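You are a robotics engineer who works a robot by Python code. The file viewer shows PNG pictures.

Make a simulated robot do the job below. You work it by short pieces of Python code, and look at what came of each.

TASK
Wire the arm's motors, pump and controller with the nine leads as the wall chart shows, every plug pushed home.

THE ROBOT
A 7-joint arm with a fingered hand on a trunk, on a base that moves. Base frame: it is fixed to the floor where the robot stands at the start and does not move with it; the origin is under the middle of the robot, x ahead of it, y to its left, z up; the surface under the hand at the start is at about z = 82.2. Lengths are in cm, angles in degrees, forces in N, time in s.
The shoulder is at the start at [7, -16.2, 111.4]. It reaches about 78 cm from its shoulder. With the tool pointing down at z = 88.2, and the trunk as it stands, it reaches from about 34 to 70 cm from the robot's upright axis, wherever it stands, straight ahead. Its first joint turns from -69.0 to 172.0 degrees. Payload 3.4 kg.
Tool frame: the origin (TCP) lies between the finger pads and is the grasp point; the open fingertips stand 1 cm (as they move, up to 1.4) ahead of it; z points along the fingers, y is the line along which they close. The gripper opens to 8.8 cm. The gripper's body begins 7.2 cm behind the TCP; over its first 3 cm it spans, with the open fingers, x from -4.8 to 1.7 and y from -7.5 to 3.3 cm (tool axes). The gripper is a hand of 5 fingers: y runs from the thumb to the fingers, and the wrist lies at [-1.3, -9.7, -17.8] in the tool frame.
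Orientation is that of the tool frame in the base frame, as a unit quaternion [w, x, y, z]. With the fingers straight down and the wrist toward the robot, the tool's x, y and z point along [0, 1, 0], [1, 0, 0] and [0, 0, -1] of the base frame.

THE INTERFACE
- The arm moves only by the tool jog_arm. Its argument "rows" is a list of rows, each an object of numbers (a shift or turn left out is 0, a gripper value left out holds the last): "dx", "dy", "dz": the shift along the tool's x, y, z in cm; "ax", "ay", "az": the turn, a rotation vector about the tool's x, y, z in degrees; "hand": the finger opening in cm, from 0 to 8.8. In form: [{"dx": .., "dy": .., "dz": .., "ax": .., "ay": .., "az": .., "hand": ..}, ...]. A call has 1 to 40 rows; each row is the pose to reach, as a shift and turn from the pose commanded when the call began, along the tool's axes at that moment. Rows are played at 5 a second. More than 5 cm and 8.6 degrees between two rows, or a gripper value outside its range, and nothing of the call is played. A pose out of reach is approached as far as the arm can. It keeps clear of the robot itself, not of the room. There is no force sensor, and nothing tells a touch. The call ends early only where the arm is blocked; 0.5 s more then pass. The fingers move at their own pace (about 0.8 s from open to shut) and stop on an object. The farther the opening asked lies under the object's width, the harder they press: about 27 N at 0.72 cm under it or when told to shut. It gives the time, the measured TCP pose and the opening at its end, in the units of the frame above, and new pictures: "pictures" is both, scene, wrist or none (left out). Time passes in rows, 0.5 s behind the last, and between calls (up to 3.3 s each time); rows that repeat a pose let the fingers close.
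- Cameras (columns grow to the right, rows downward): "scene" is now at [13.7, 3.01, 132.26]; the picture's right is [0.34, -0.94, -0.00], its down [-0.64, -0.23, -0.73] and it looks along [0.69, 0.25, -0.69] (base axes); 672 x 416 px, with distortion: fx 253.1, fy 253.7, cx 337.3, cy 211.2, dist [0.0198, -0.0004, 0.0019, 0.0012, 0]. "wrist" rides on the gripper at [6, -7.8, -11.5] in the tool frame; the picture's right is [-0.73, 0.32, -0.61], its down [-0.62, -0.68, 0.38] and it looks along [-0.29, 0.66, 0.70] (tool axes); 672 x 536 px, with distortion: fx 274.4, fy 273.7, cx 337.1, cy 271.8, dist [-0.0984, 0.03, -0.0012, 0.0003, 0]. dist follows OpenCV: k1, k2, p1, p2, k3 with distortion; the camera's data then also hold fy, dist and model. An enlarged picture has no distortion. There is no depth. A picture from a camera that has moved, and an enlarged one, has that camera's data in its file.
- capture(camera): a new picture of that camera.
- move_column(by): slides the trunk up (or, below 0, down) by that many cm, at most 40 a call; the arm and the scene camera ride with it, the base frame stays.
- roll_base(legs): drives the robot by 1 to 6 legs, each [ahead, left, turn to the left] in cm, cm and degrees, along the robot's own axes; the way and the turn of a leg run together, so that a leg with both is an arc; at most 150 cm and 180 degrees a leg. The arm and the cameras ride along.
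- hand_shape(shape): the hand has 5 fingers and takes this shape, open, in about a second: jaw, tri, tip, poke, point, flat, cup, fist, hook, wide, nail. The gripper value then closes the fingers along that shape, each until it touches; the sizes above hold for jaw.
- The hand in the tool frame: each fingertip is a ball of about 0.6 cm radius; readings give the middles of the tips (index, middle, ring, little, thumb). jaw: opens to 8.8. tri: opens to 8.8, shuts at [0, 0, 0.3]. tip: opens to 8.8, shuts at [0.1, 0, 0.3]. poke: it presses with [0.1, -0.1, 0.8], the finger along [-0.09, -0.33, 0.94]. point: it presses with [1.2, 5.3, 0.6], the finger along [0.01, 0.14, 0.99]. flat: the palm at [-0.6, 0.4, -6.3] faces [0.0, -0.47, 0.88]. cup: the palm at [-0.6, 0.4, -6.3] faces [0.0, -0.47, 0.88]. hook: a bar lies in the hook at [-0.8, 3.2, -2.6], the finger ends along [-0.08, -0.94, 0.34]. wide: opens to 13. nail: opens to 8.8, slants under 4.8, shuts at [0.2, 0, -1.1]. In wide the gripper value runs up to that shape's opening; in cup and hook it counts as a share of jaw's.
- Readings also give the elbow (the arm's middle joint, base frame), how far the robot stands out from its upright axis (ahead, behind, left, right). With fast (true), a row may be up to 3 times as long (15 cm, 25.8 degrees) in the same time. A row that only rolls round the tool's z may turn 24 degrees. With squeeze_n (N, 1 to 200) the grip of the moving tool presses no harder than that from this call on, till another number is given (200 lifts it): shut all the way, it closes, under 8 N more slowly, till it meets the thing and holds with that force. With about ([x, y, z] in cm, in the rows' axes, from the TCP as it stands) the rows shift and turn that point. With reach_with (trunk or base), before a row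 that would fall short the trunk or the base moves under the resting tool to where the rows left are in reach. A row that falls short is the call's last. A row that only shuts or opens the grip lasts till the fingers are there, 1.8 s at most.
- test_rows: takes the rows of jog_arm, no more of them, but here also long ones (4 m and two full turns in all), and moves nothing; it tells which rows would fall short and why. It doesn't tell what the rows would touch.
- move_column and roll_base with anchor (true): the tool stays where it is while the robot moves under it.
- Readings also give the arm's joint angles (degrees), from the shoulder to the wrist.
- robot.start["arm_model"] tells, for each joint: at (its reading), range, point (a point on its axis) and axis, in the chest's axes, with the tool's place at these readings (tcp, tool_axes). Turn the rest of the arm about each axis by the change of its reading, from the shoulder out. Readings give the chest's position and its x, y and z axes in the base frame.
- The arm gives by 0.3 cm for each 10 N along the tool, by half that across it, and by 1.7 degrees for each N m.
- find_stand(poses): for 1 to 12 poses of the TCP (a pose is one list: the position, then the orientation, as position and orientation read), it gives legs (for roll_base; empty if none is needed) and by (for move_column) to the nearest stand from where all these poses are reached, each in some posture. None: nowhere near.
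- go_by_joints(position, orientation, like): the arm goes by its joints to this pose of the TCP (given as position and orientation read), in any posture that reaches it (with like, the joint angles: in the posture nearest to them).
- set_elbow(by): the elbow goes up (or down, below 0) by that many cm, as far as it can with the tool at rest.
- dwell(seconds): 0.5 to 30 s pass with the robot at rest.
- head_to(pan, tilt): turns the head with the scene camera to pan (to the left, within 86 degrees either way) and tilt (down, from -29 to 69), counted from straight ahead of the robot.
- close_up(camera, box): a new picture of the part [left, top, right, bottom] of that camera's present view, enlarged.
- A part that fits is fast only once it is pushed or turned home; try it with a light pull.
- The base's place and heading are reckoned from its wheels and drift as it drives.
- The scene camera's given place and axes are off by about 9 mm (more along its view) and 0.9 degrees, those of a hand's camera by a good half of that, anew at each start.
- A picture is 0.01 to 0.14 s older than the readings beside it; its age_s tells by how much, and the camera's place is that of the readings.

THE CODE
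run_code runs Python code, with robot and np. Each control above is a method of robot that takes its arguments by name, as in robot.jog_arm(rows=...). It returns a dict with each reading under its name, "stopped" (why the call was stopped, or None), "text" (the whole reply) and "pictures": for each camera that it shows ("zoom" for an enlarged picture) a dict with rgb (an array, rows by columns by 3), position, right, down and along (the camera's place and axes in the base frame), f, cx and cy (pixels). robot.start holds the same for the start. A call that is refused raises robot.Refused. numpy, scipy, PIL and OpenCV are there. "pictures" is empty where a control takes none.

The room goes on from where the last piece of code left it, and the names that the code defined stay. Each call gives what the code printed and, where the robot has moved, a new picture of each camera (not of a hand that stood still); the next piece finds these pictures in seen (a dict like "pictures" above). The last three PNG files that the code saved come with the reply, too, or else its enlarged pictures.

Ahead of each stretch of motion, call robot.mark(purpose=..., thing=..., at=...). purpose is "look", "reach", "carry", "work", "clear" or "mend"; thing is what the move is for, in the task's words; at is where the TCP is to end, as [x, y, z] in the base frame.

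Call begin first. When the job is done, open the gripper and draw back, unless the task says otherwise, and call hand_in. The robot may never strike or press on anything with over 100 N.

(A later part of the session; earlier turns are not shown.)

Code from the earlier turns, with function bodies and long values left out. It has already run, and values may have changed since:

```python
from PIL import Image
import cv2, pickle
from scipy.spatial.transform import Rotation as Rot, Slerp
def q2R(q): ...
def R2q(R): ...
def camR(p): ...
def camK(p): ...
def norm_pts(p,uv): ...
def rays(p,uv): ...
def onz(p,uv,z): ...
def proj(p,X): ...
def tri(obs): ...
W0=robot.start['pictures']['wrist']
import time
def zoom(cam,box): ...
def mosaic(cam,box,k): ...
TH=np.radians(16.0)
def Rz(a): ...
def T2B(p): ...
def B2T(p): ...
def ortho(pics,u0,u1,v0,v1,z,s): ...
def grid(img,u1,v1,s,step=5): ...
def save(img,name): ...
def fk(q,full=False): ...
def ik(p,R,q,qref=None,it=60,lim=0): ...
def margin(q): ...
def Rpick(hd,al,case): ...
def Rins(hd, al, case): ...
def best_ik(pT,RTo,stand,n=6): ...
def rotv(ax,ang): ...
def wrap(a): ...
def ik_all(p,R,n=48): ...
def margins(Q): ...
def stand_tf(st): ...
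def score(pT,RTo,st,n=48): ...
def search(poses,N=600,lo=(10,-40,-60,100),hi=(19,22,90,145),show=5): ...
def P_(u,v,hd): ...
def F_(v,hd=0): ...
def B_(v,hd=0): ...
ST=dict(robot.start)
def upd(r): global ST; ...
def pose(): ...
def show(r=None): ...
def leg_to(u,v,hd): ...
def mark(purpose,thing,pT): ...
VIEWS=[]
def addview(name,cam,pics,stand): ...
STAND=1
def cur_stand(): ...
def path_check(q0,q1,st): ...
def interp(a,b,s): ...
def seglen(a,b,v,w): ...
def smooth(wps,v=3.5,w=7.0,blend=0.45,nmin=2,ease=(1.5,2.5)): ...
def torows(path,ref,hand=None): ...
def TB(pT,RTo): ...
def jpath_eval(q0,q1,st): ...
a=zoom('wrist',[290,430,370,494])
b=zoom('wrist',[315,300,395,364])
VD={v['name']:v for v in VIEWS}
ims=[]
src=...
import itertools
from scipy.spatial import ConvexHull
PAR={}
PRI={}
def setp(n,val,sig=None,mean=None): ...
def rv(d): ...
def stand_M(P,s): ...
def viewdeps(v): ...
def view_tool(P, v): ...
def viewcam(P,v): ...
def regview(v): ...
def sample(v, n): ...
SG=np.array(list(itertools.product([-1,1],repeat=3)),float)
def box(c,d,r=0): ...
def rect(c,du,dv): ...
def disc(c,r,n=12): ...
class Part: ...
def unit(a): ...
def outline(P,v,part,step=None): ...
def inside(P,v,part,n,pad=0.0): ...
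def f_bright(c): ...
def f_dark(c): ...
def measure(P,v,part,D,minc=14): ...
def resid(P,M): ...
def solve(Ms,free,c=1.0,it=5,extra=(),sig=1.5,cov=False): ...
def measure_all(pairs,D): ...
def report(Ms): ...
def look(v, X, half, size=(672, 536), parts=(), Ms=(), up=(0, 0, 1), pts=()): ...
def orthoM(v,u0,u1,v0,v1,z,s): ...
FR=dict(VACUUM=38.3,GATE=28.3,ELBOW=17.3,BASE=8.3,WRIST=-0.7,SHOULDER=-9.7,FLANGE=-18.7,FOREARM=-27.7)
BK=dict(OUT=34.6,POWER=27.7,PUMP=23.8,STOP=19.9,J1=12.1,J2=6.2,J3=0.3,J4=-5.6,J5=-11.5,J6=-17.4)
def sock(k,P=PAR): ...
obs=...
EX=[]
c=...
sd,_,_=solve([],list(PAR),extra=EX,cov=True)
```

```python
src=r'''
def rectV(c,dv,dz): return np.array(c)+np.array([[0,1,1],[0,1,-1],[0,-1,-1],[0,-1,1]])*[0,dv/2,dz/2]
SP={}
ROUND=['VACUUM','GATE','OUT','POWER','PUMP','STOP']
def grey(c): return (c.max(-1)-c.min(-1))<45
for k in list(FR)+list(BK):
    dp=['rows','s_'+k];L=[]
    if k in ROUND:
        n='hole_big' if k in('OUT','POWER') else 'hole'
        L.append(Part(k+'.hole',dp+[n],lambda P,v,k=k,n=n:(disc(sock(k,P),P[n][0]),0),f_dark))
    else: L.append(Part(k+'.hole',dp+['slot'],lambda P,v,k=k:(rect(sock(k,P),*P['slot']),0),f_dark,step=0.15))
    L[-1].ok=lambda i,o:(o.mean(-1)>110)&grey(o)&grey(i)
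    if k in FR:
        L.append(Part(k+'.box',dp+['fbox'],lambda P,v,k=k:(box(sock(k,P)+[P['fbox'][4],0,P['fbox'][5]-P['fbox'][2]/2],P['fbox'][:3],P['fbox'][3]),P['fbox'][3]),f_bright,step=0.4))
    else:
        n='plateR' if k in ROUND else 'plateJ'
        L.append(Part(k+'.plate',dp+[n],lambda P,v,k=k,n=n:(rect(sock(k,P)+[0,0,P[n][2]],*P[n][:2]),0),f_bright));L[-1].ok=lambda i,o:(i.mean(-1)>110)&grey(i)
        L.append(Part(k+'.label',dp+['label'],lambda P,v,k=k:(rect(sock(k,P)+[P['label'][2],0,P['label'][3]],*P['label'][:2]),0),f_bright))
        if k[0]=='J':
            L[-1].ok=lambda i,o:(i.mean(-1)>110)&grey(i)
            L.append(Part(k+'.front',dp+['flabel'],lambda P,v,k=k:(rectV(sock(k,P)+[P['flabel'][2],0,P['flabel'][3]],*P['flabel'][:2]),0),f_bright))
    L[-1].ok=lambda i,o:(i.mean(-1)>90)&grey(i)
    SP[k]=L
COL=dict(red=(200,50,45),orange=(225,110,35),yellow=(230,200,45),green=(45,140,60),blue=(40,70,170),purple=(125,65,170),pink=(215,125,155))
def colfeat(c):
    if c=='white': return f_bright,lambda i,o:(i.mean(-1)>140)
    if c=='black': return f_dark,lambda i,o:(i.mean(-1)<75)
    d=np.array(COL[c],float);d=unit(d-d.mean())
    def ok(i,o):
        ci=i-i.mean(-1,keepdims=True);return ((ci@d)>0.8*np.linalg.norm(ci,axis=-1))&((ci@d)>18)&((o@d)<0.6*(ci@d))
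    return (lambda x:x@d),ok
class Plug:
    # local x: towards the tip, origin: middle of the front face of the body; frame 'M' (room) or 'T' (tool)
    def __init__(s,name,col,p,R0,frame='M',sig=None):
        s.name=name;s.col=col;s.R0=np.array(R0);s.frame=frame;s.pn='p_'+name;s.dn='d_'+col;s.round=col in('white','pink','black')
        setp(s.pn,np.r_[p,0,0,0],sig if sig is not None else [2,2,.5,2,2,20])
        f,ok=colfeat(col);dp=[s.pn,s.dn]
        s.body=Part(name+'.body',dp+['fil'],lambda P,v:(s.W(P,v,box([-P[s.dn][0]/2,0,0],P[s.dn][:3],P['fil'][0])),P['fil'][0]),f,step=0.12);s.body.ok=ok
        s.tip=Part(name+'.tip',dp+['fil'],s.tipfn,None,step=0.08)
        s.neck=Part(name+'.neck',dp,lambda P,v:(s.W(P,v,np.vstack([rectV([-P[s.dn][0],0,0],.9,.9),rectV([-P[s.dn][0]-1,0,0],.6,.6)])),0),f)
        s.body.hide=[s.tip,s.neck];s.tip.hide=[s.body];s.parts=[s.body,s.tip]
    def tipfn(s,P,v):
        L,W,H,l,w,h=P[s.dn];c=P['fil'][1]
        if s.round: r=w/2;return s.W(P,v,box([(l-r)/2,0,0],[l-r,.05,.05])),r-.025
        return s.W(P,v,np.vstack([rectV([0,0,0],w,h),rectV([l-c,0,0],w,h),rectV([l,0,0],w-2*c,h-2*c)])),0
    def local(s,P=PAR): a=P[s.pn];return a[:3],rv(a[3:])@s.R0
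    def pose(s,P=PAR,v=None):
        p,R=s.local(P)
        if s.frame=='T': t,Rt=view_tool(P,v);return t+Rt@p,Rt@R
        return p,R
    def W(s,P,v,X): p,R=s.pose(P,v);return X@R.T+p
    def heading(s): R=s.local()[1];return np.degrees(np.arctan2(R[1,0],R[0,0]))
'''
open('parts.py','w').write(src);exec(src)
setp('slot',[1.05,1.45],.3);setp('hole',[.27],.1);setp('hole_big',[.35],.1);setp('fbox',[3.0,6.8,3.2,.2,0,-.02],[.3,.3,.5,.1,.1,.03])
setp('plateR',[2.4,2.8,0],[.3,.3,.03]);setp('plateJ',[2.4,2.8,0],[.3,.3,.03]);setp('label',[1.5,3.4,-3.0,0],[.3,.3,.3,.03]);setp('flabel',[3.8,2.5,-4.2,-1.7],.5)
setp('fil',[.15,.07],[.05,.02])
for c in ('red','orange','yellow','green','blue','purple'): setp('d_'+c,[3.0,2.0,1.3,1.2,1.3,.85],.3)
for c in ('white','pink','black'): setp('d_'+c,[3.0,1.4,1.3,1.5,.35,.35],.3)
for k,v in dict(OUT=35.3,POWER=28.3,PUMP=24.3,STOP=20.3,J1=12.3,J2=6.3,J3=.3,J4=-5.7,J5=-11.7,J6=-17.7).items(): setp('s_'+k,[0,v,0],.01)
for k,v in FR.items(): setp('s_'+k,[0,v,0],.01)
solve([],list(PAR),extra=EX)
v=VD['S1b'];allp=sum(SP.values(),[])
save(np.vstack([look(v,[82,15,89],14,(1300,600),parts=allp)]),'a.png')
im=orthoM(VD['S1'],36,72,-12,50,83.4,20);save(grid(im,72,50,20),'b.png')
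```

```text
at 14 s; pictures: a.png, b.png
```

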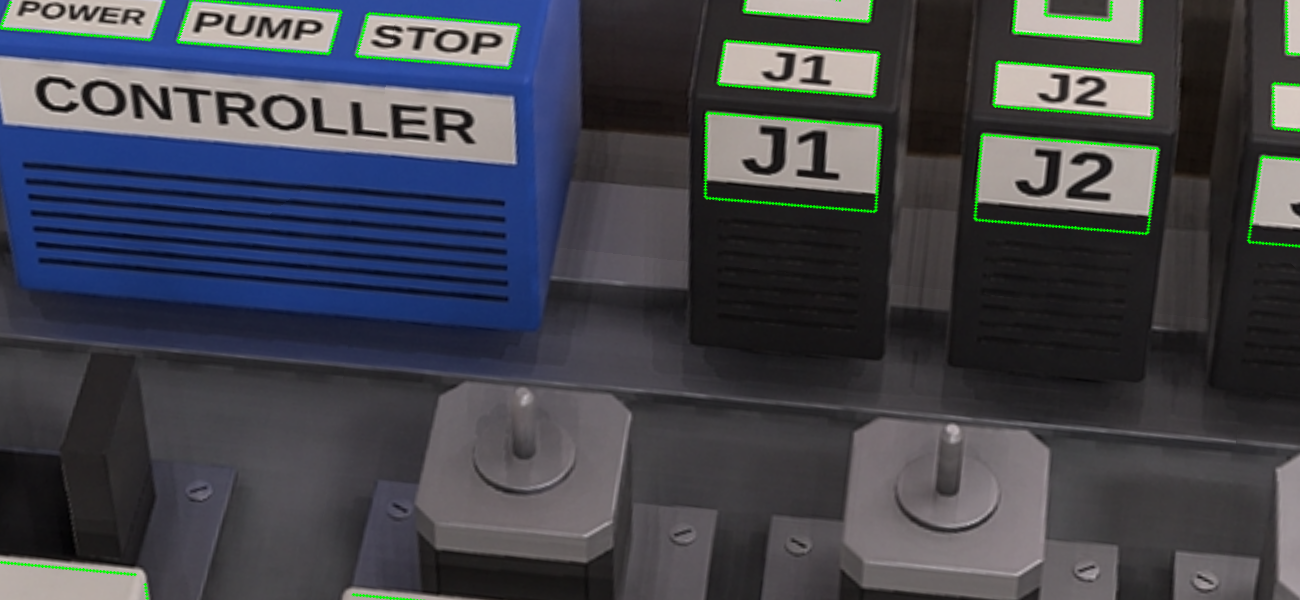

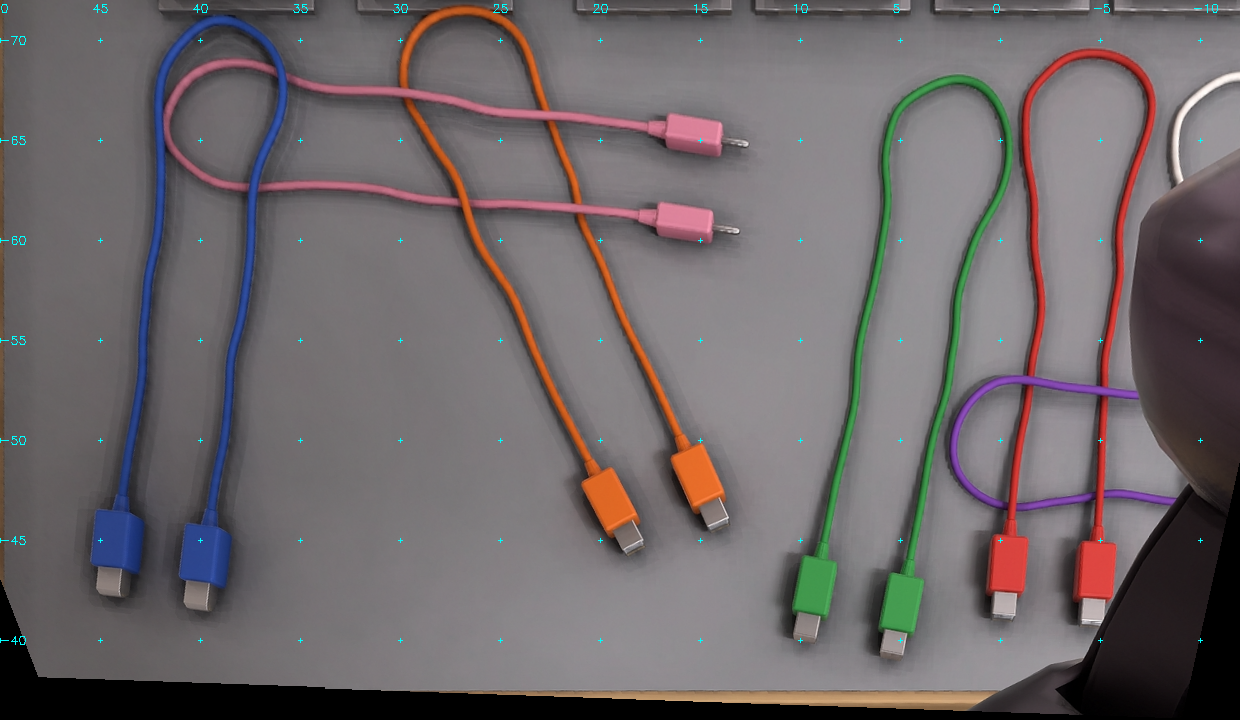

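```python
PAR['flabel'][:]=[3.8,2.0,-4.2,-1.45];PRI['flabel']=(PAR['flabel'].copy(),np.full(4,.3))
PL={}
def lay(name,col,u,v,hd,z=82.85):
    PL[name]=Plug(name,col,[u,v,z],Rz(np.radians(hd)));return PL[name]
for n,c,u,v,h in [('blue1','blue',43.65,44.45,175),('blue2','blue',43.0,40.0,174),('orange1','orange',45.8,18.85,-153),('orange2','orange',46.95,14.6,-156),('green1','green',41.3,9.5,170),('green2','green',40.5,5.15,170),('red1','red',42.45,-.25,177),('red2','red',42.1,-4.7,177),('pink1','pink',65,13.95,-98),('pink2','pink',60.7,14.4,-97)]: lay(n,c,u,v,h)
stat=[n for n in PAR if not n.startswith(('p_','d_','fil'))]
SV=['S0','W0','S1','S1b','W1']
t=time.time()
for D in (.35,.2,.1):
    Ms=measure_all([(VD[n],p) for n in SV for p in allp],D);solve(Ms,stat,c=1.5,it=3)
report(Ms);print(time.time()-t)
for n in stat:
    if not n.startswith(('vn','s_')): print(n,PAR[n])
MSTAT=Ms
im=orthoM(VD['W0'],36,72,-32,12,83.4,20);save(grid(im,72,12,20),'b.png')
save(look(VD['W2'],[42,-2,83],8,(900,600),parts=sum([p.parts for p in PL.values()],[])),'a.png')
```

```text
S0 n 1306 med 0.07 in 0.98 vn [0.024 0.011 0.    0.004 0.002 0.019]
W0 n 1545 med 0.11 in 1.00 vn [-0.01  -0.004  0.008 -0.076 -0.011 -0.039]
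S1 n 1195 med 0.06 in 1.00 vn [-0.001 -0.017  0.006  0.002  0.013 -0.001]
S1b n 1460 med 0.09 in 1.00 vn [-0.016 -0.003  0.001 -0.002  0.005 -0.   ]
W1 n 996 med 0.11 in 0.98 vn [ 0.006  0.008 -0.01   0.023  0.006  0.005]
20.925445556640625
he_wrist [0.169 0.146 0.266 0.312 0.401 0.023]
he_scene [ 0.863 -0.642  0.451 -0.44  -0.332 -0.202]
st0 [-0.134  0.724  0.256]
st1 [-0.404  0.71   0.799]
rows [86.166 89.789 91.781]
slot [0.963 1.36 ]
hole [0.257]
hole_big [0.359]
fbox [ 3.396  6.775  2.913  0.166 -0.026 -0.03 ]
plateR [ 2.437  2.812 -0.032]
plateJ [ 2.453  2.819 -0.031]
label [ 1.442  3.42  -3.003 -0.004]
flabel [ 3.826  2.034 -4.074 -1.544]
at 14 s; pictures: b.png, a.png
```

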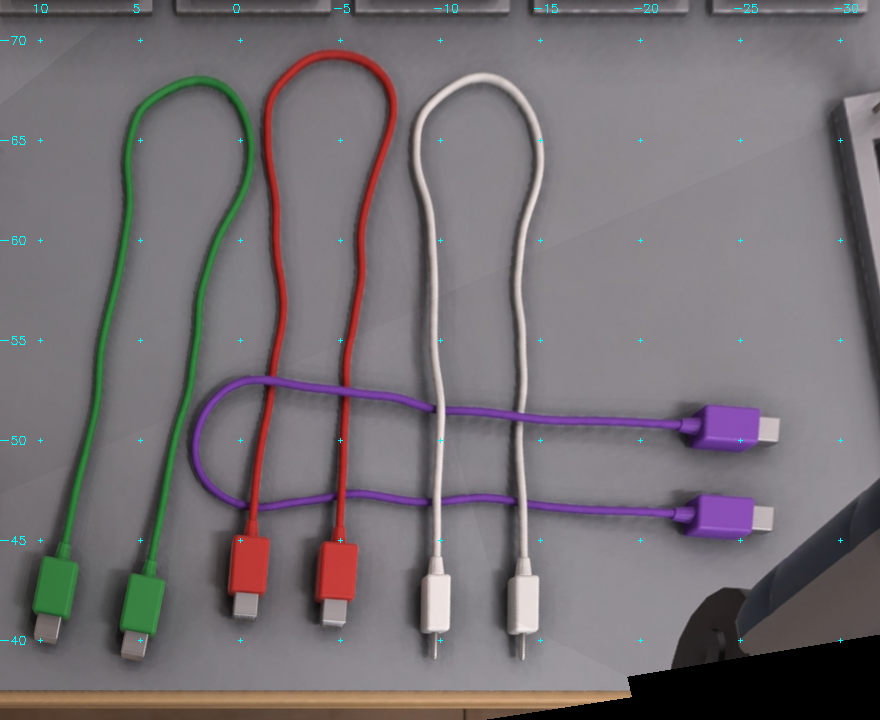

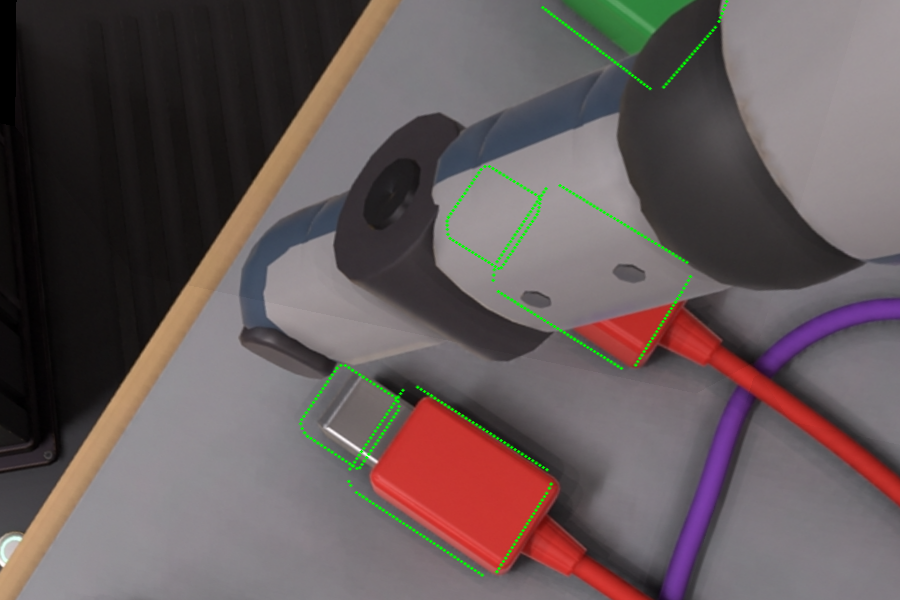

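```python
for n,c,u,v,h in [('white1','white',40.4,-9.75,180),('white2','white',40.4,-14.15,180),('purple1','purple',50.55,-25.9,-92),('purple2','purple',46.15,-25.6,-92)]: lay(n,c,u,v,h)
for c in ('red','orange','yellow','green','blue','purple'): setp('d_'+c,[2.8,1.85,1.35,1.2,1.2,.8],.3)
for c in ('white','pink','black'): setp('d_'+c,[2.8,1.4,1.3,1.4,.35,.35],.3)
setp('ztab',[82.2],.5)
def lying(pl,sz=.02,sa=1.0):
    def f(P):
        p,R=pl.local(P);return np.r_[(p[2]-P[pl.dn][2]/2-P['ztab'][0])/sz,np.degrees(R[:2,2])/sa]
    return (f,[pl.pn,pl.dn,'ztab'])
AV=SV+['W2']
pf=[n for n in PAR if n.startswith(('p_','d_'))]
LY=[lying(p) for p in PL.values()]
for D in (.5,.3,.2):
    Mp=measure_all([(VD[n],p.body) for n in AV for p in PL.values()],D);solve(Mp,pf+['vn_W2'],c=2,it=3,extra=LY)
for D in (.15,.08):
    Mp=measure_all([(VD[n],q) for n in AV for p in PL.values() for q in p.parts],D)+measure_all([(VD['W2'],q) for q in SP['VACUUM']+SP['GATE']],.3)
    sd,_,_=solve(Mp+MSTAT,list(PAR),c=1,it=3,extra=LY,cov=True)
report(Mp)
for n in PAR:
    if not n.startswith(('vn','s_')): print(n,PAR[n],sd[n] if n[:2] in('he','ro','zt') else '')
parts=sum([p.parts for p in PL.values()],[])
save(look(VD['W2'],[42,-4,83],4,(800,600),Ms=Mp,parts=parts),'a.png')
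save(look(VD['W0'],[42,-4,83],16,(1200,500),Ms=Mp),'b.png')
```

```text
S0 n 1048 med 0.19 in 0.88 vn [ 0.072  0.018  0.009  0.038 -0.001 -0.001]
W0 n 908 med 0.18 in 0.88 vn [-0.028 -0.007 -0.009 -0.111 -0.015 -0.087]
S1 n 784 med 0.19 in 0.87 vn [-0.028 -0.024  0.003 -0.01   0.018  0.017]
W1 n 505 med 0.16 in 0.94 vn [ 0.024 -0.006 -0.044  0.026 -0.007 -0.03 ]
W2 n 461 med 0.22 in 0.88 vn [ 0.002  0.014  0.054 -0.042  0.086  0.054]
he_wrist [-0.299  0.148  0.622  0.296  0.301 -0.042] [0.084 0.112 0.089 0.087 0.115 0.125]
he_scene [ 0.732 -0.342  0.836 -0.546 -0.391 -0.252] [0.106 0.128 0.092 0.121 0.135 0.147]
st0 [-0.175  0.507  0.27 ] 
st1 [-0.275  0.597  0.879] 
rows [85.578 89.79  91.173] [0.118 0.025 0.127]
slot [0.962 1.36 ] 
hole [0.257] 
hole_big [0.359] 
fbox [ 3.398  6.778  2.914  0.169 -0.028 -0.031] 
plateR [ 2.431  2.812 -0.031] 
plateJ [ 2.447  2.819 -0.031] 
label [ 1.439  3.42  -2.999 -0.001] 
flabel [ 3.826  2.037 -4.072 -1.541] 
fil [0.176 0.066] 
d_red [2.773 1.769 1.33  1.137 1.105 0.482] 
d_orange [2.741 1.769 1.448 1.074 1.157 0.724] 
d_yellow [2.8  1.85 1.35 1.2  1.2  0.8 ] 
d_green [2.736 1.77  1.354 1.135 1.141 0.832] 
d_blue [2.764 1.768 1.358 1.233 1.119 0.822] 
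d_purple [2.735 1.779 1.345 1.119 1.113 0.822] 
d_white [2.805 0.996 1.033 1.386 0.163 0.35 ] 
d_pink [2.8   1.175 1.182 1.377 0.18  0.35 ] 
d_black [2.8  1.4  1.3  1.4  0.35 0.35] 
p_blue1 [43.513 44.281 82.852  0.206 -0.467 -1.72 ] 
p_blue2 [42.813 39.903 82.857  0.011 -0.222 -1.786] 
p_orange1 [45.617 18.778 82.909 -0.206  0.758  0.44 ] 
p_orange2 [46.781 14.472 82.901 -0.336  0.416 -0.11 ] 
p_green1 [41.24   9.49  82.845  0.786 -0.046 -1.714] 
p_green2 [40.4    5.156 82.845  0.099 -0.092 -1.384] 
p_red1 [42.323 -0.327 82.84  -0.809  0.395 -1.825] 
p_red2 [41.998 -4.721 82.839 -0.4    1.3   -1.295] 
p_pink1 [65.03  13.893 82.77   0.253 -0.061 -1.732] 
p_pink2 [60.673 14.346 82.769  0.327  0.005 -1.81 ] 
p_white1 [40.481 -9.859 82.703  0.516 -0.583 -1.52 ] 
p_white2 [ 40.435 -14.283  82.694  -0.502   0.006  -2.34 ] 
p_purple1 [ 50.464 -25.582  82.847   0.2    -0.061  -2.98 ] 
p_purple2 [ 46.052 -25.293  82.846   0.154  -0.049  -2.439] 
ztab [82.176] [0.109]
at 14 s; pictures: a.png, b.png
```

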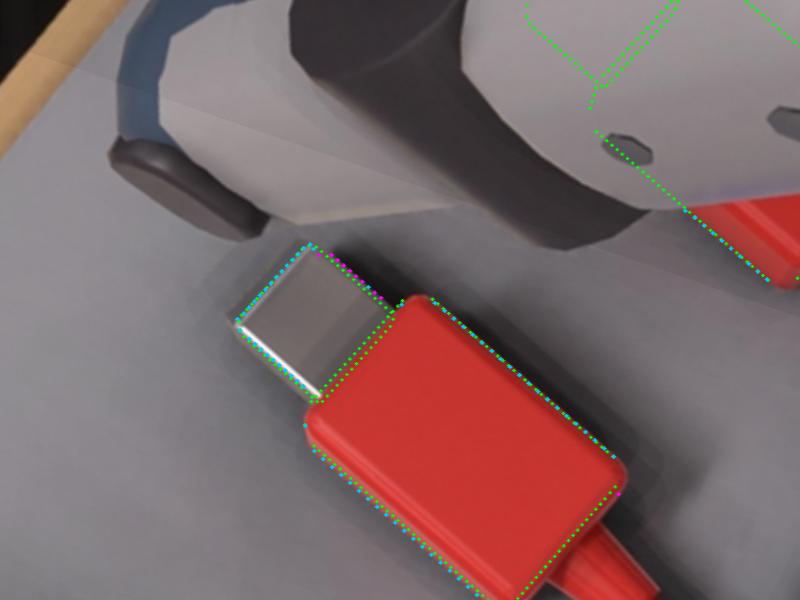

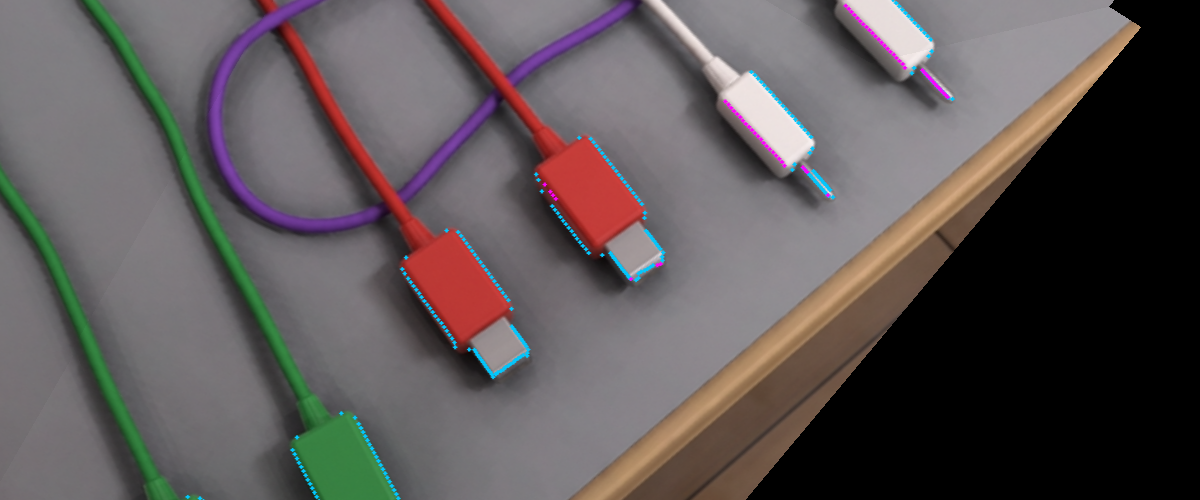

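```python
src=r'''
def M2B(p,R=None):
    Rs,ts=stand_M(PAR,STAND);q=Rs.T@(np.array(p,float)-ts);return q if R is None else (q,Rs.T@R)
def B2M(p,R=None):
    Rs,ts=stand_M(PAR,STAND);q=Rs@np.array(p,float)+ts;return q if R is None else (q,Rs@R)
def here(): return B2M(*pose())
def mark(purpose,thing,pM): robot.mark(purpose=purpose,thing=thing,at=[round(float(x),1) for x in M2B(pM)])
def show(r=None):
    r=r or ST;print('t',r['clock'],'M',B2M(r['position']),'w',r['gripper_width'],'q',r['joint angles'],'chest z',r['chest position'][2],'tips',r['fingertips'][0],r['fingertips'][4])
def plan(wps,hand=None,start=None,**kw):
    s=start or here();path=smooth([s]+[(np.array(p,float),R) for p,R in wps],**kw)
    if isinstance(hand,tuple):
        h0=ST['gripper_width'];n=len(path);hand=[round(h0+(hand[0]-h0)*min(1,max(0,((i+1)/n-hand[1])/(hand[2]-hand[1]))),2) if (i+1)/n>hand[1] else None for i in range(n)]
        hand=[None if h is None else min(8.8,h) for h in hand]
    return torows(path,s,hand)
def test(rows):
    t=robot.test_rows(rows=rows)['text'].split('\n')[0];return t
def run(rows,check=True,**kw):
    if check:
        t=test(rows)
        if 'would fall short' in t: raise Exception(t)
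    r=upd(robot.jog_arm(rows=rows,**kw));show();return r
def pix(v_or_cam,X):
    p=robot.capture(camera=v_or_cam)['pictures'][v_or_cam]
    return p
NV=[0]
def snap(cam,targets=(),k=6,name=None,boxes=()):
    # one whole picture and sharp enlargements round the given room points
    p=robot.capture(camera=cam);ST.update({a:b for a,b in p.items() if a in('position','orientation','fingertips','gripper_width','joint angles','clock')});p=p['pictures'][cam]
    NV[0]+=1;t,R=pose();v=dict(name=name or '%s%d_'%(cam[0],NV[0]),cam=cam,pics=[p],stand=STAND,tcp=t,R=R,tips=np.array(ST['fingertips']));regview(v);VIEWS.append(v)
    more(v,targets,k)
    for b in boxes: v['pics'].append(zoom(cam,b))
    return v
def topix(v,X):
    o,R=viewcam(PAR,v);c=(np.atleast_2d(X)-o)@R;p=v['pics'][0];return cv2.projectPoints(c,np.zeros(3),np.zeros(3),camK(p),np.array(p['dist'],float))[0].reshape(-1,2)
def more(v,targets,k=6):
    W,H=(672,416) if v['cam']=='scene' else (672,536)
    for X in targets:
        x,y=topix(v,X)[0]
        if not(0<x<W and 0<y<H): continue
        w,h=W/k,H/k;x=np.clip(x-w/2,0,W-w);y=np.clip(y-h/2,0,H-h);v['pics'].append(zoom(v['cam'],[x,y,x+w,y+h]))
def grasp_pose(pl,al=40,back=1.5,tipz=.55,dz=0):
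    p,R=pl.local();h=pl.heading();Rt=Rpick(h,al,'A');c=p-R[:,0]*back+[0,0,dz]
    return c-Rt@np.array([0,0,tipz]),Rt
'''
open('move.py','w').write(src);exec(src)
g,Rg=grasp_pose(PL['red1']);print(g,here()[0])
mark('reach','red lead, first plug',g+[0,0,3])
rows=plan([(g+[0,0,3],Rg)],hand=(3.0,0,.6),v=2.5);print(len(rows))
run(rows)
v=snap('wrist',[g,PL['red2'].local()[0],PL['green2'].local()[0],PL['white1'].local()[0]],name='W3')
print(ST['fingertips'],here()[0]-g)
t,R=view_tool(PAR,v)
save(look(v,g+[0,0,1],5,(900,700),parts=PL['red1'].parts+PL['red2'].parts,pts=[t+R@x for x in v['tips']]),'a.png')
```

```text
[44.17  -0.483 83.252] [42.721 -0.389 96.01 ]
6
t 15.6 M [44.034 -0.641 86.2  ] w 2.8 q [-4.3, 90.5, -56.4, 112.1, -25.6, 35.6, 101.7] chest z 123.48 tips [0.14, 1.65, 0.19] [0.02, -1.71, 0.12]
[[0.14, 1.65, 0.19], [-0.71, -0.31, -4.0], [-2.1, -0.64, -4.69], [-3.05, -0.62, -5.19], [0.02, -1.71, 0.12]] [-0.136 -0.159  2.948]
at 16 s; pictures: scene, wrist, a.png
```

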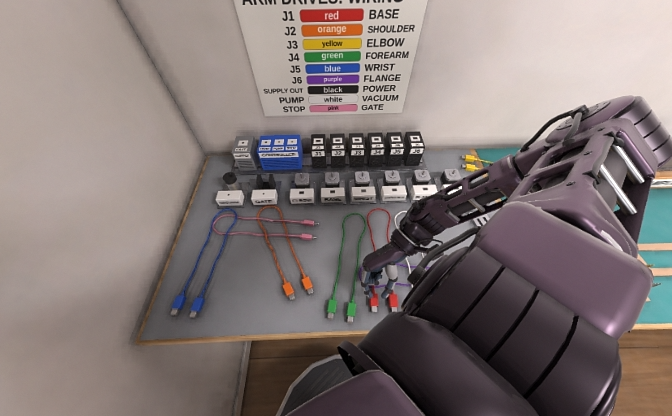

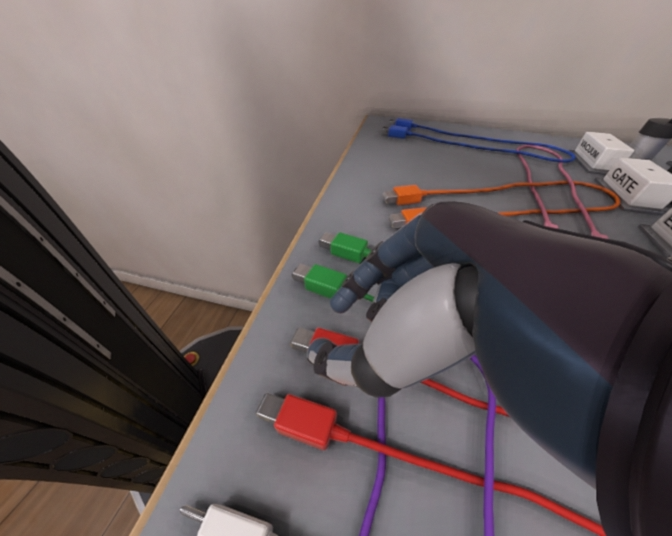

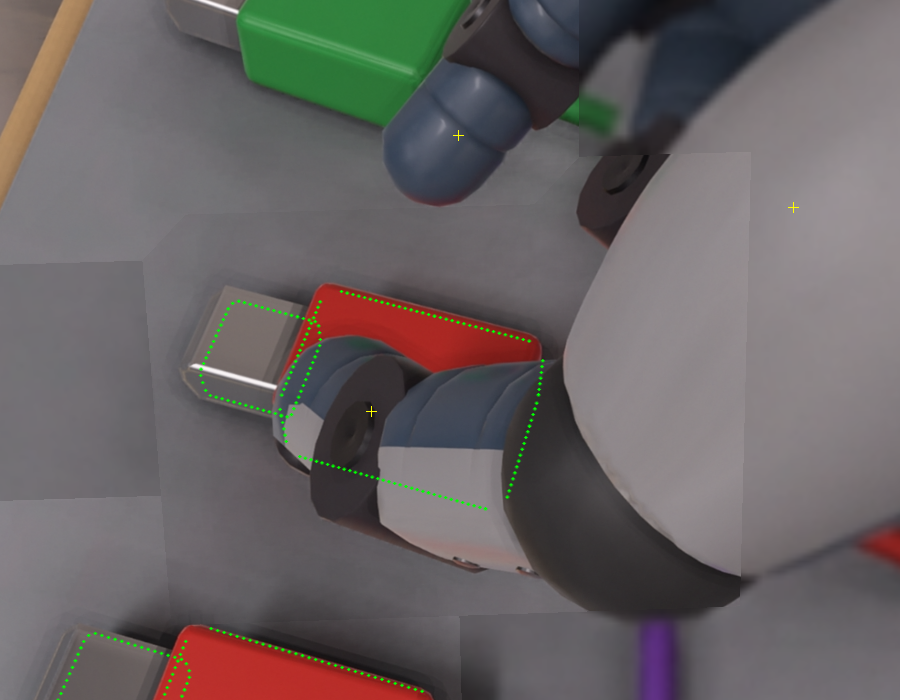

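```python
s=open('parts.py').read().replace("s.dn='d_'+col;","s.dn={'white':'d_pin','pink':'d_pin','black':'d_black'}.get(col,'d_rect');");open('parts.py','w').write(s);exec(s)
for c in ('red','orange','yellow','green','blue','purple','white','pink'): PAR.pop('d_'+c);PRI.pop('d_'+c)
setp('d_rect',[2.78,1.78,1.38,1.2,1.2,.8],[.03,.03,.03,.03,.02,.02]);setp('d_pin',[2.78,1.18,1.18,1.4,.35,.35],[.03,.03,.03,.03,.005,.005])
for n,p in list(PL.items()):
    pp,R=p.local();lay(n,p.col,pp[0],pp[1],p.heading(),82.18+PAR['d_pin' if p.round else 'd_rect'][2]/2)
LY=[lying(p) for p in PL.values()]
def polymask(v,uvs): return norm_pts(v['pics'][0],uvs).astype(np.float32)
HM28=[(330,300),(337,313),(348,313),(364,296),(366,318),(371,322),(362,342),(335,343),(322,337),(311,341),(305,354),(313,374),(352,388),(370,399),(395,397),(475,360),(490,400),(600,500),(600,536),(671,536),(671,250),(520,218),(440,200),(415,212),(372,250)]
VD['W3']['mask']=[polymask(VD['W3'],HM28)]
HM88=[(347,262),(355,274),(378,268),(374,300),(364,312),(370,322),(348,360),(300,384),(276,415),(278,442),(298,446),(335,432),(395,400),(475,360),(490,400),(600,500),(600,536),(671,536),(671,250),(520,218),(440,200),(415,212)]
for n in ('W0','W1','W2'): VD[n]['mask']=[norm_pts(W0,HM88).astype(np.float32)]
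more(VD['W3'],[sock('VACUUM')-[0,0,1.5],sock('GATE')-[0,0,1.5],PL['orange1'].local()[0],PL['blue1'].local()[0],PL['green1'].local()[0]])
AV=SV+['W2','W3']
pf=[n for n in PAR if n.startswith(('p_'))]
for D in (.3,.15):
    Mp=measure_all([(VD[n],p.body) for n in AV for p in PL.values()],D)+measure_all([(VD[n],q) for n in('W2','W3') for q in SP['VACUUM']+SP['GATE']],D*1.5);solve(Mp,pf+['vn_W2','vn_W3'],c=2,it=3,extra=LY)
for D in (.1,.06):
    Mp=measure_all([(VD[n],p.body) for n in AV for p in PL.values()],D)+measure_all([(VD[n],q) for n in('W2','W3') for q in SP['VACUUM']+SP['GATE']],D*1.5)
    sd,_,_=solve(Mp+MSTAT,list(PAR),c=1,it=3,extra=LY,cov=True)
report(Mp)
for n in PAR:
    if n[:2] in('he','ro','zt','d_','fi','st') or n=='p_red1': print(n,PAR[n],sd[n])
parts=sum([p.parts for p in PL.values()],[])
v=VD['W3'];t,R=view_tool(PAR,v)
save(look(v,[43,-2.5,83],5,(900,900),Ms=Mp,parts=parts,pts=[t+R@x for x in v['tips']]),'a.png')
```

```text
S0 n 596 med 0.09 in 0.97 vn [ 0.01  -0.015  0.002  0.024  0.015 -0.009]
W0 n 475 med 0.09 in 0.99 vn [-0.004  0.006  0.021 -0.101  0.011 -0.026]
S1 n 430 med 0.07 in 0.96 vn [ 0.007 -0.011  0.007 -0.003  0.013  0.021]
W1 n 218 med 0.15 in 1.00 vn [ 0.008 -0.008 -0.021  0.009  0.003  0.034]
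W2 n 212 med 0.07 in 1.00 vn [-0.044 -0.018  0.057  0.04   0.008 -0.009]
W3 n 342 med 0.12 in 0.99 vn [ 0.036  0.024 -0.063 -0.021 -0.006 -0.028]
he_wrist [-0.187  0.243  0.696  0.339  0.332 -0.036] [0.083 0.109 0.082 0.072 0.118 0.118]
he_scene [ 0.833 -0.43   0.905 -0.521 -0.419 -0.297] [0.105 0.128 0.089 0.118 0.132 0.144]
st0 [-0.229  0.72   0.35 ] [0.096 0.135 0.178]
st1 [-0.456  0.711  0.933] [0.084 0.161 0.152]
rows [85.602 89.794 91.2  ] [0.114 0.024 0.122]
fil [0.178 0.07 ] [0.016 0.02 ]
d_black [2.8  1.4  1.3  1.4  0.35 0.35] [0.3 0.3 0.3 0.3 0.3 0.3]
p_red1 [42.272 -0.294 82.928 -0.71  -0.503 -0.058] [0.026 0.023 0.106 0.673 0.589 0.38 ]
ztab [82.237] [0.105]
d_rect [2.774 1.771 1.357 1.2   1.2   0.8  ] [0.012 0.006 0.016 0.03  0.02  0.02 ]
d_pin [2.779 1.162 1.19  1.4   0.35  0.35 ] [0.03  0.017 0.024 0.03  0.005 0.005]
at 16 s; pictures: a.png
```

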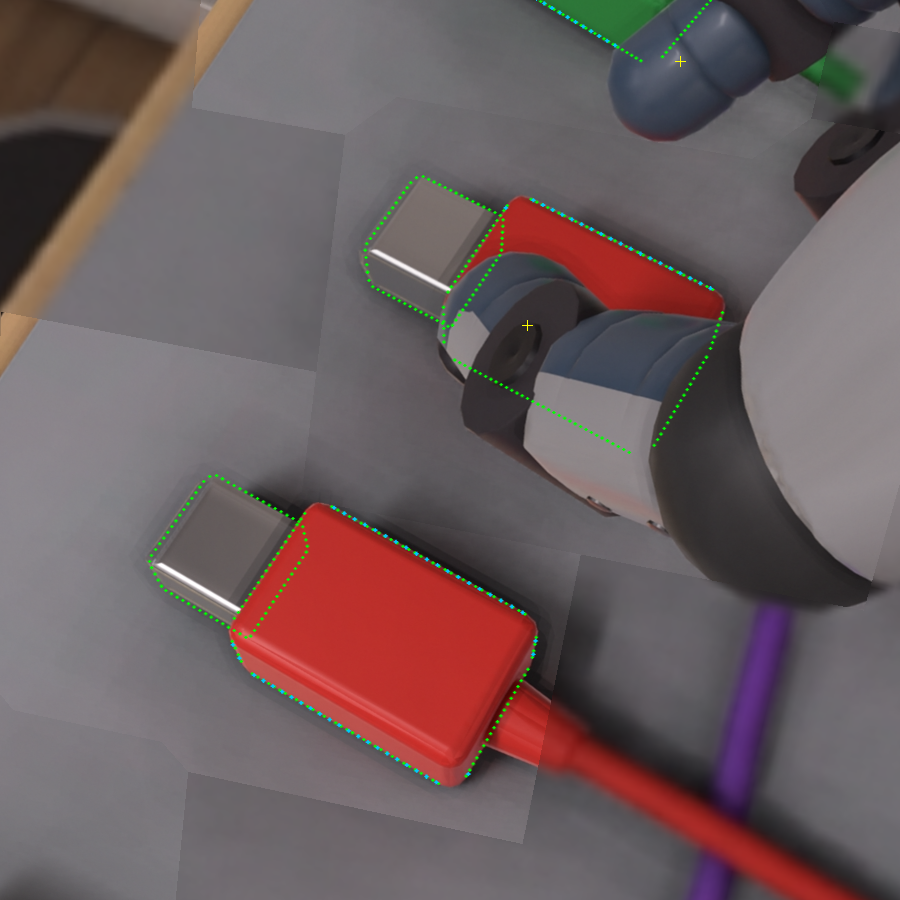

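```python
def grasp_pose(pl,al=40,back=1.5,tip=(.08,0,.35),dz=0.05):
    p,R=pl.local();h=pl.heading();Rt=Rpick(h,al,'A');c=p-R[:,0]*back+[0,0,dz]
    return c-Rt@np.array(tip),Rt
g,Rg=grasp_pose(PL['red1']);print(g,view_tool(PAR,v)[0])
mark('reach','red lead, first plug',g)
run(plan([(g,Rg)],start=view_tool(PAR,v),v=1.5))
v=snap('wrist',[g,PL['red2'].local()[0],PL['green2'].local()[0],sock('VACUUM')-[0,0,1.5],sock('GATE')-[0,0,1.5]],name='W4');v['mask']=VD['W3']['mask']
def locate(v,objs,Ds=(.3,.15,.08),free=(),extra=()):
    for D in Ds:
        Ms=measure_all([(v,p) for p in objs],D);solve(Ms,['vn_'+v['name']]+list(free),c=1.5,it=3,extra=extra)
    report(Ms);return Ms
M4=locate(v,[p.body for p in PL.values()]+SP['VACUUM']+SP['GATE'])
t,R=view_tool(PAR,v);print(t-g,np.degrees(Rot.from_matrix(Rg.T@R).as_rotvec()))
save(look(v,g,4,(800,640),parts=PL['red1'].parts+PL['red2'].parts,pts=[t+R@x for x in v['tips']]),'a.png')
z=zoom('scene',[350,255,420,320])
Image.fromarray(z['rgb']).save('b.png')
```

```text
[44.052 -0.446 83.21 ] [43.888 -0.545 86.137]
t 16.8 M [44.233 -0.487 83.32 ] w 3.02 q [-4.2, 85.1, -56.6, 106.6, -28.3, 36.4, 101.8] chest z 123.48 tips [0.04, 2.12, 0.35] [0.08, -2.16, 0.23]
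W4 n 393 med 0.23 in 0.98 vn [ 0.079  0.117 -0.053 -0.033 -0.051 -0.038]
[0.259 0.077 0.057] [-0.298 -0.205  0.266]
at 17 s; pictures: scene, wrist, a.png, b.png
```

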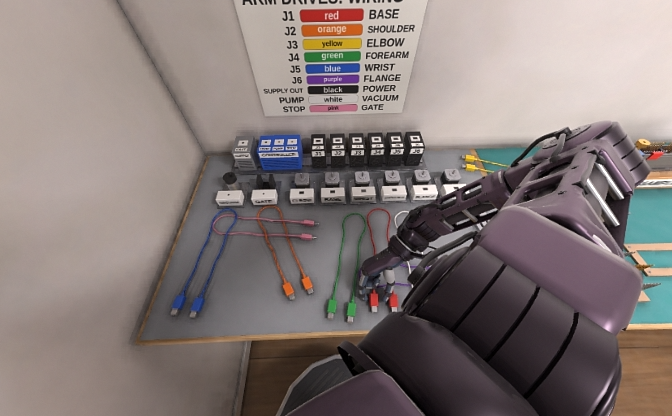

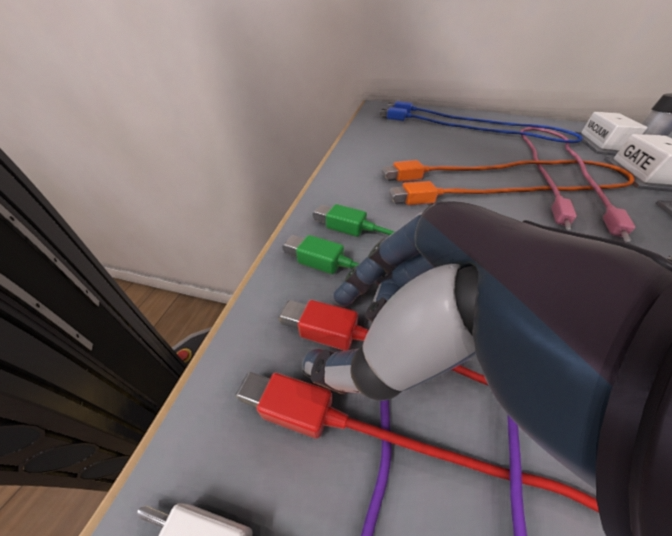

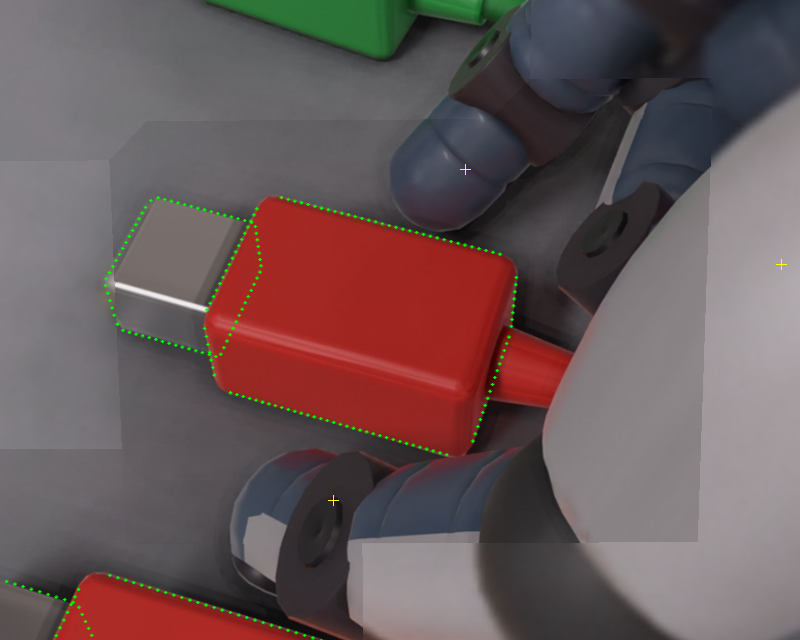

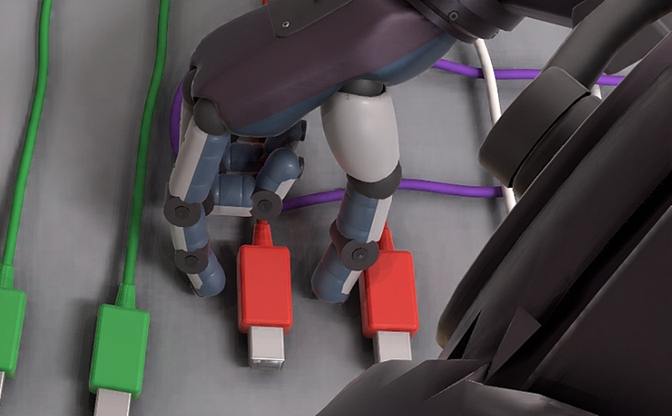

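```python
mark('reach','red lead, first plug',g)
run([{'hand':0.8}],check=False)
```

```text
t 18.2 M [44.223 -0.484 83.33 ] w 1.4 q [-4.3, 85.1, -56.6, 106.7, -28.3, 36.3, 101.8] chest z 123.48 tips [0.08, 1.25, 0.31] [-0.03, -1.17, 0.06]
at 18 s; pictures: scene, wrist
```

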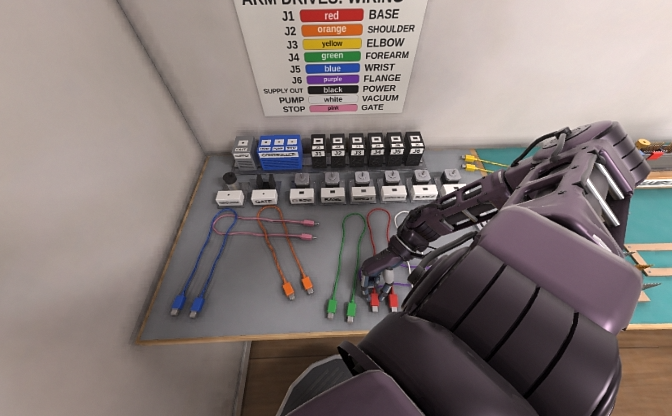

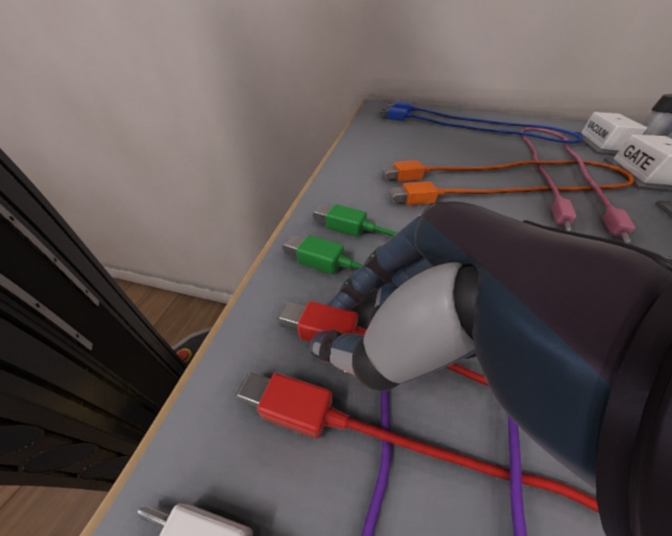

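```python
v=snap('wrist',[g,PL['red2'].local()[0],PL['green2'].local()[0],sock('VACUUM')-[0,0,1.5],sock('GATE')-[0,0,1.5]],name='W5');show()
M5=locate(v,[p.body for n,p in PL.items() if n!='red1']+SP['VACUUM']+SP['GATE'])
t,R=view_tool(PAR,v);print(t-g,np.degrees(Rot.from_matrix(Rg.T@R).as_rotvec()))
save(look(v,g,3.2,(800,640),parts=PL['red1'].parts,pts=[t+R@x for x in v['tips']]),'a.png')
z=zoom('scene',[350,255,420,320])
Image.fromarray(z['rgb']).save('b.png')
Image.fromarray(v['pics'][1]['rgb']).save('c.png');print({a:b for a,b in v['pics'][1].items() if a in('f','cx','cy')})
```

```text
t 18.2 M [44.223 -0.484 83.33 ] w 1.4 q [-4.3, 85.1, -56.6, 106.7, -28.3, 36.3, 101.8] chest z 123.48 tips [0.08, 1.25, 0.31] [-0.03, -1.17, 0.06]
W5 n 373 med 0.21 in 0.97 vn [ 0.07   0.117 -0.045 -0.034 -0.065 -0.031]
[0.241 0.08  0.075] [-0.287 -0.365  0.276]
{'f': 1616.6, 'cx': 334.1, 'cy': -37.1}
at 18 s; pictures: a.png, b.png, c.png
```

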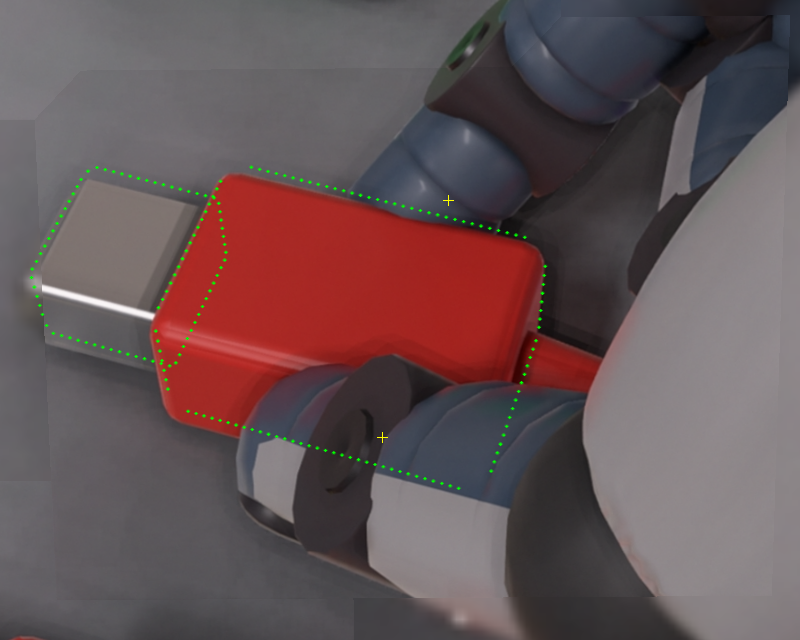

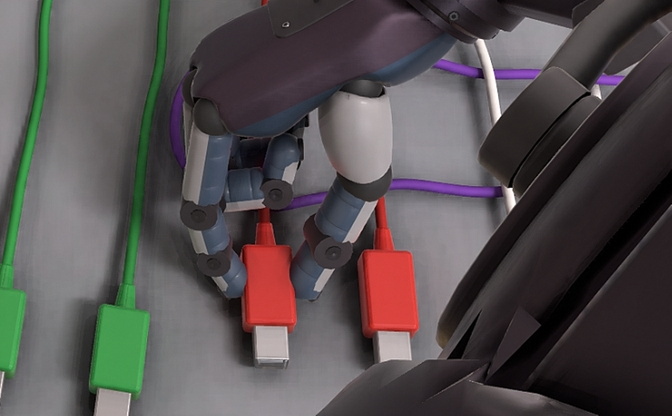

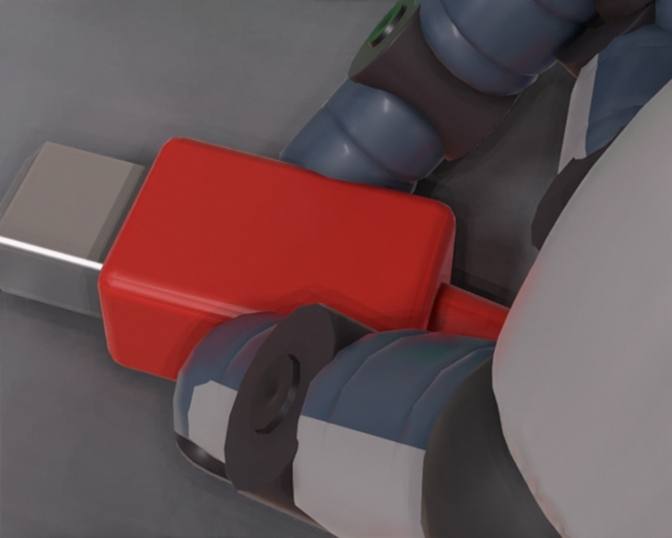

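```python
zp=v['pics'][1]
def zmask(uv): return ((np.array(uv,float)-[334.1,-37.1])/1616.6).astype(np.float32)
HMC=[zmask([(170,380),(188,340),(226,311),(280,304),(318,293),(378,323),(430,321),(488,330),(503,268),(555,175),(671,78),(1500,78),(1500,900),(600,640),(320,545),(168,445)])]
HMI=[zmask([(290,150),(400,178),(400,205),(290,180)])]
src=r'''
def take(pl,v,name):
    t,R=view_tool(PAR,v);p,Rp=pl.local()
    h=Plug(name,pl.col,R.T@(p-t),R.T@Rp,'T',sig=[.3,.3,.3,3,10,3]);return h
def pinch_prior(h,c0,s=.04):
    def f(P): p,R=h.local(P);return (p-R[:,0]*1.6-c0)/s
    return (f,[h.pn])
def pinch(h): p,R=h.local();return p-R[:,0]*1.6
def fit_hand(h,v,extra=(),Ds=(.25,.12),Dt=(.08,.05),quiet=False):
    for D in Ds:
        Ms=measure_all([(v,h.body)],D);solve(Ms,[h.pn],c=2,it=4,extra=extra)
    for D in Dt:
        Ms=measure_all([(v,h.body),(v,h.tip)],D);sd,_,_=solve(Ms,[h.pn],c=1,it=4,extra=extra,cov=True)
    p,R=h.local()
    if not quiet:
        print('in hand: pinch',pinch(h),'tip',p+R[:,0]*PAR[h.dn][3],'axis',R[:,0],'alpha %.1f'%np.degrees(np.arctan2(R[2,0],R[0,0])),'wide',R[:,1],'sd',sd[h.pn]);report(Ms)
    return Ms
def ins_pose(h,k,up,hd=0,lean=0):
    # tool pose with the plug's tip `up` cm over socket k; hd: heading of the fingers
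    p,R=h.local();Rp=Rz(np.radians(hd))@rv([0,lean,0])@np.array([[0,0,-1],[0,-1,0],[-1,0,0.]]).T
    if R[1,1]>0: Rp=Rp@np.diag([1,-1,-1.])
    Rt=Rp@R.T;tip=p+R[:,0]*PAR[h.dn][3]
    return sock(k)+[0,0,up]-Rt@tip,Rt
'''
open('hand.py','w').write(src);exec(src)
v['mask']=HMC+HMI;more(v,[g+[-2,0,0]])
H=take(PL['red1'],v,'h_red1')
def onmat(P):
    p,R=H.pose(P,v);return np.array([(p[2]-R[2,0]*1.6-PL['red1'].local()[0][2])/.05])
Mh=fit_hand(H,v,extra=[(onmat,[H.pn])]);print(H.pose(PAR,v)[0])
save(look(v,g+[-1,0,0],3.2,(800,640),parts=H.parts,Ms=Mh),'a.png')
hv=ins_pose(H,'BASE',2.5);print(hv)
t,R=here()
wps=[(t+[0.5,0,7],R),((hv[0]+[-5,-1,4]),hv[1]),hv]
rows=plan(wps,v=3,w=7);print(len(rows),test(rows))
```

```text
in hand: pinch [ 0.09  -0.161  0.535] tip [ 2.17  -0.188  2.409] axis [ 0.743 -0.01   0.669] alpha 42.0 wide [ 0.008 -1.    -0.024] sd [0.012 0.02  0.032 1.843 1.023 1.35 ]
W5 n 55 med 0.65 in 0.80 vn [ 0.07   0.117 -0.045 -0.034 -0.065 -0.031]
[42.276 -0.357 82.864]
(array([73.659,  8.448, 91.329]), array([[-0.669, -0.023,  0.743],
       [-0.008,  1.   ,  0.024],
       [-0.743,  0.01 , -0.669]]))
19 every row is in reach
at 18 s; pictures: scene, wrist, a.png
```

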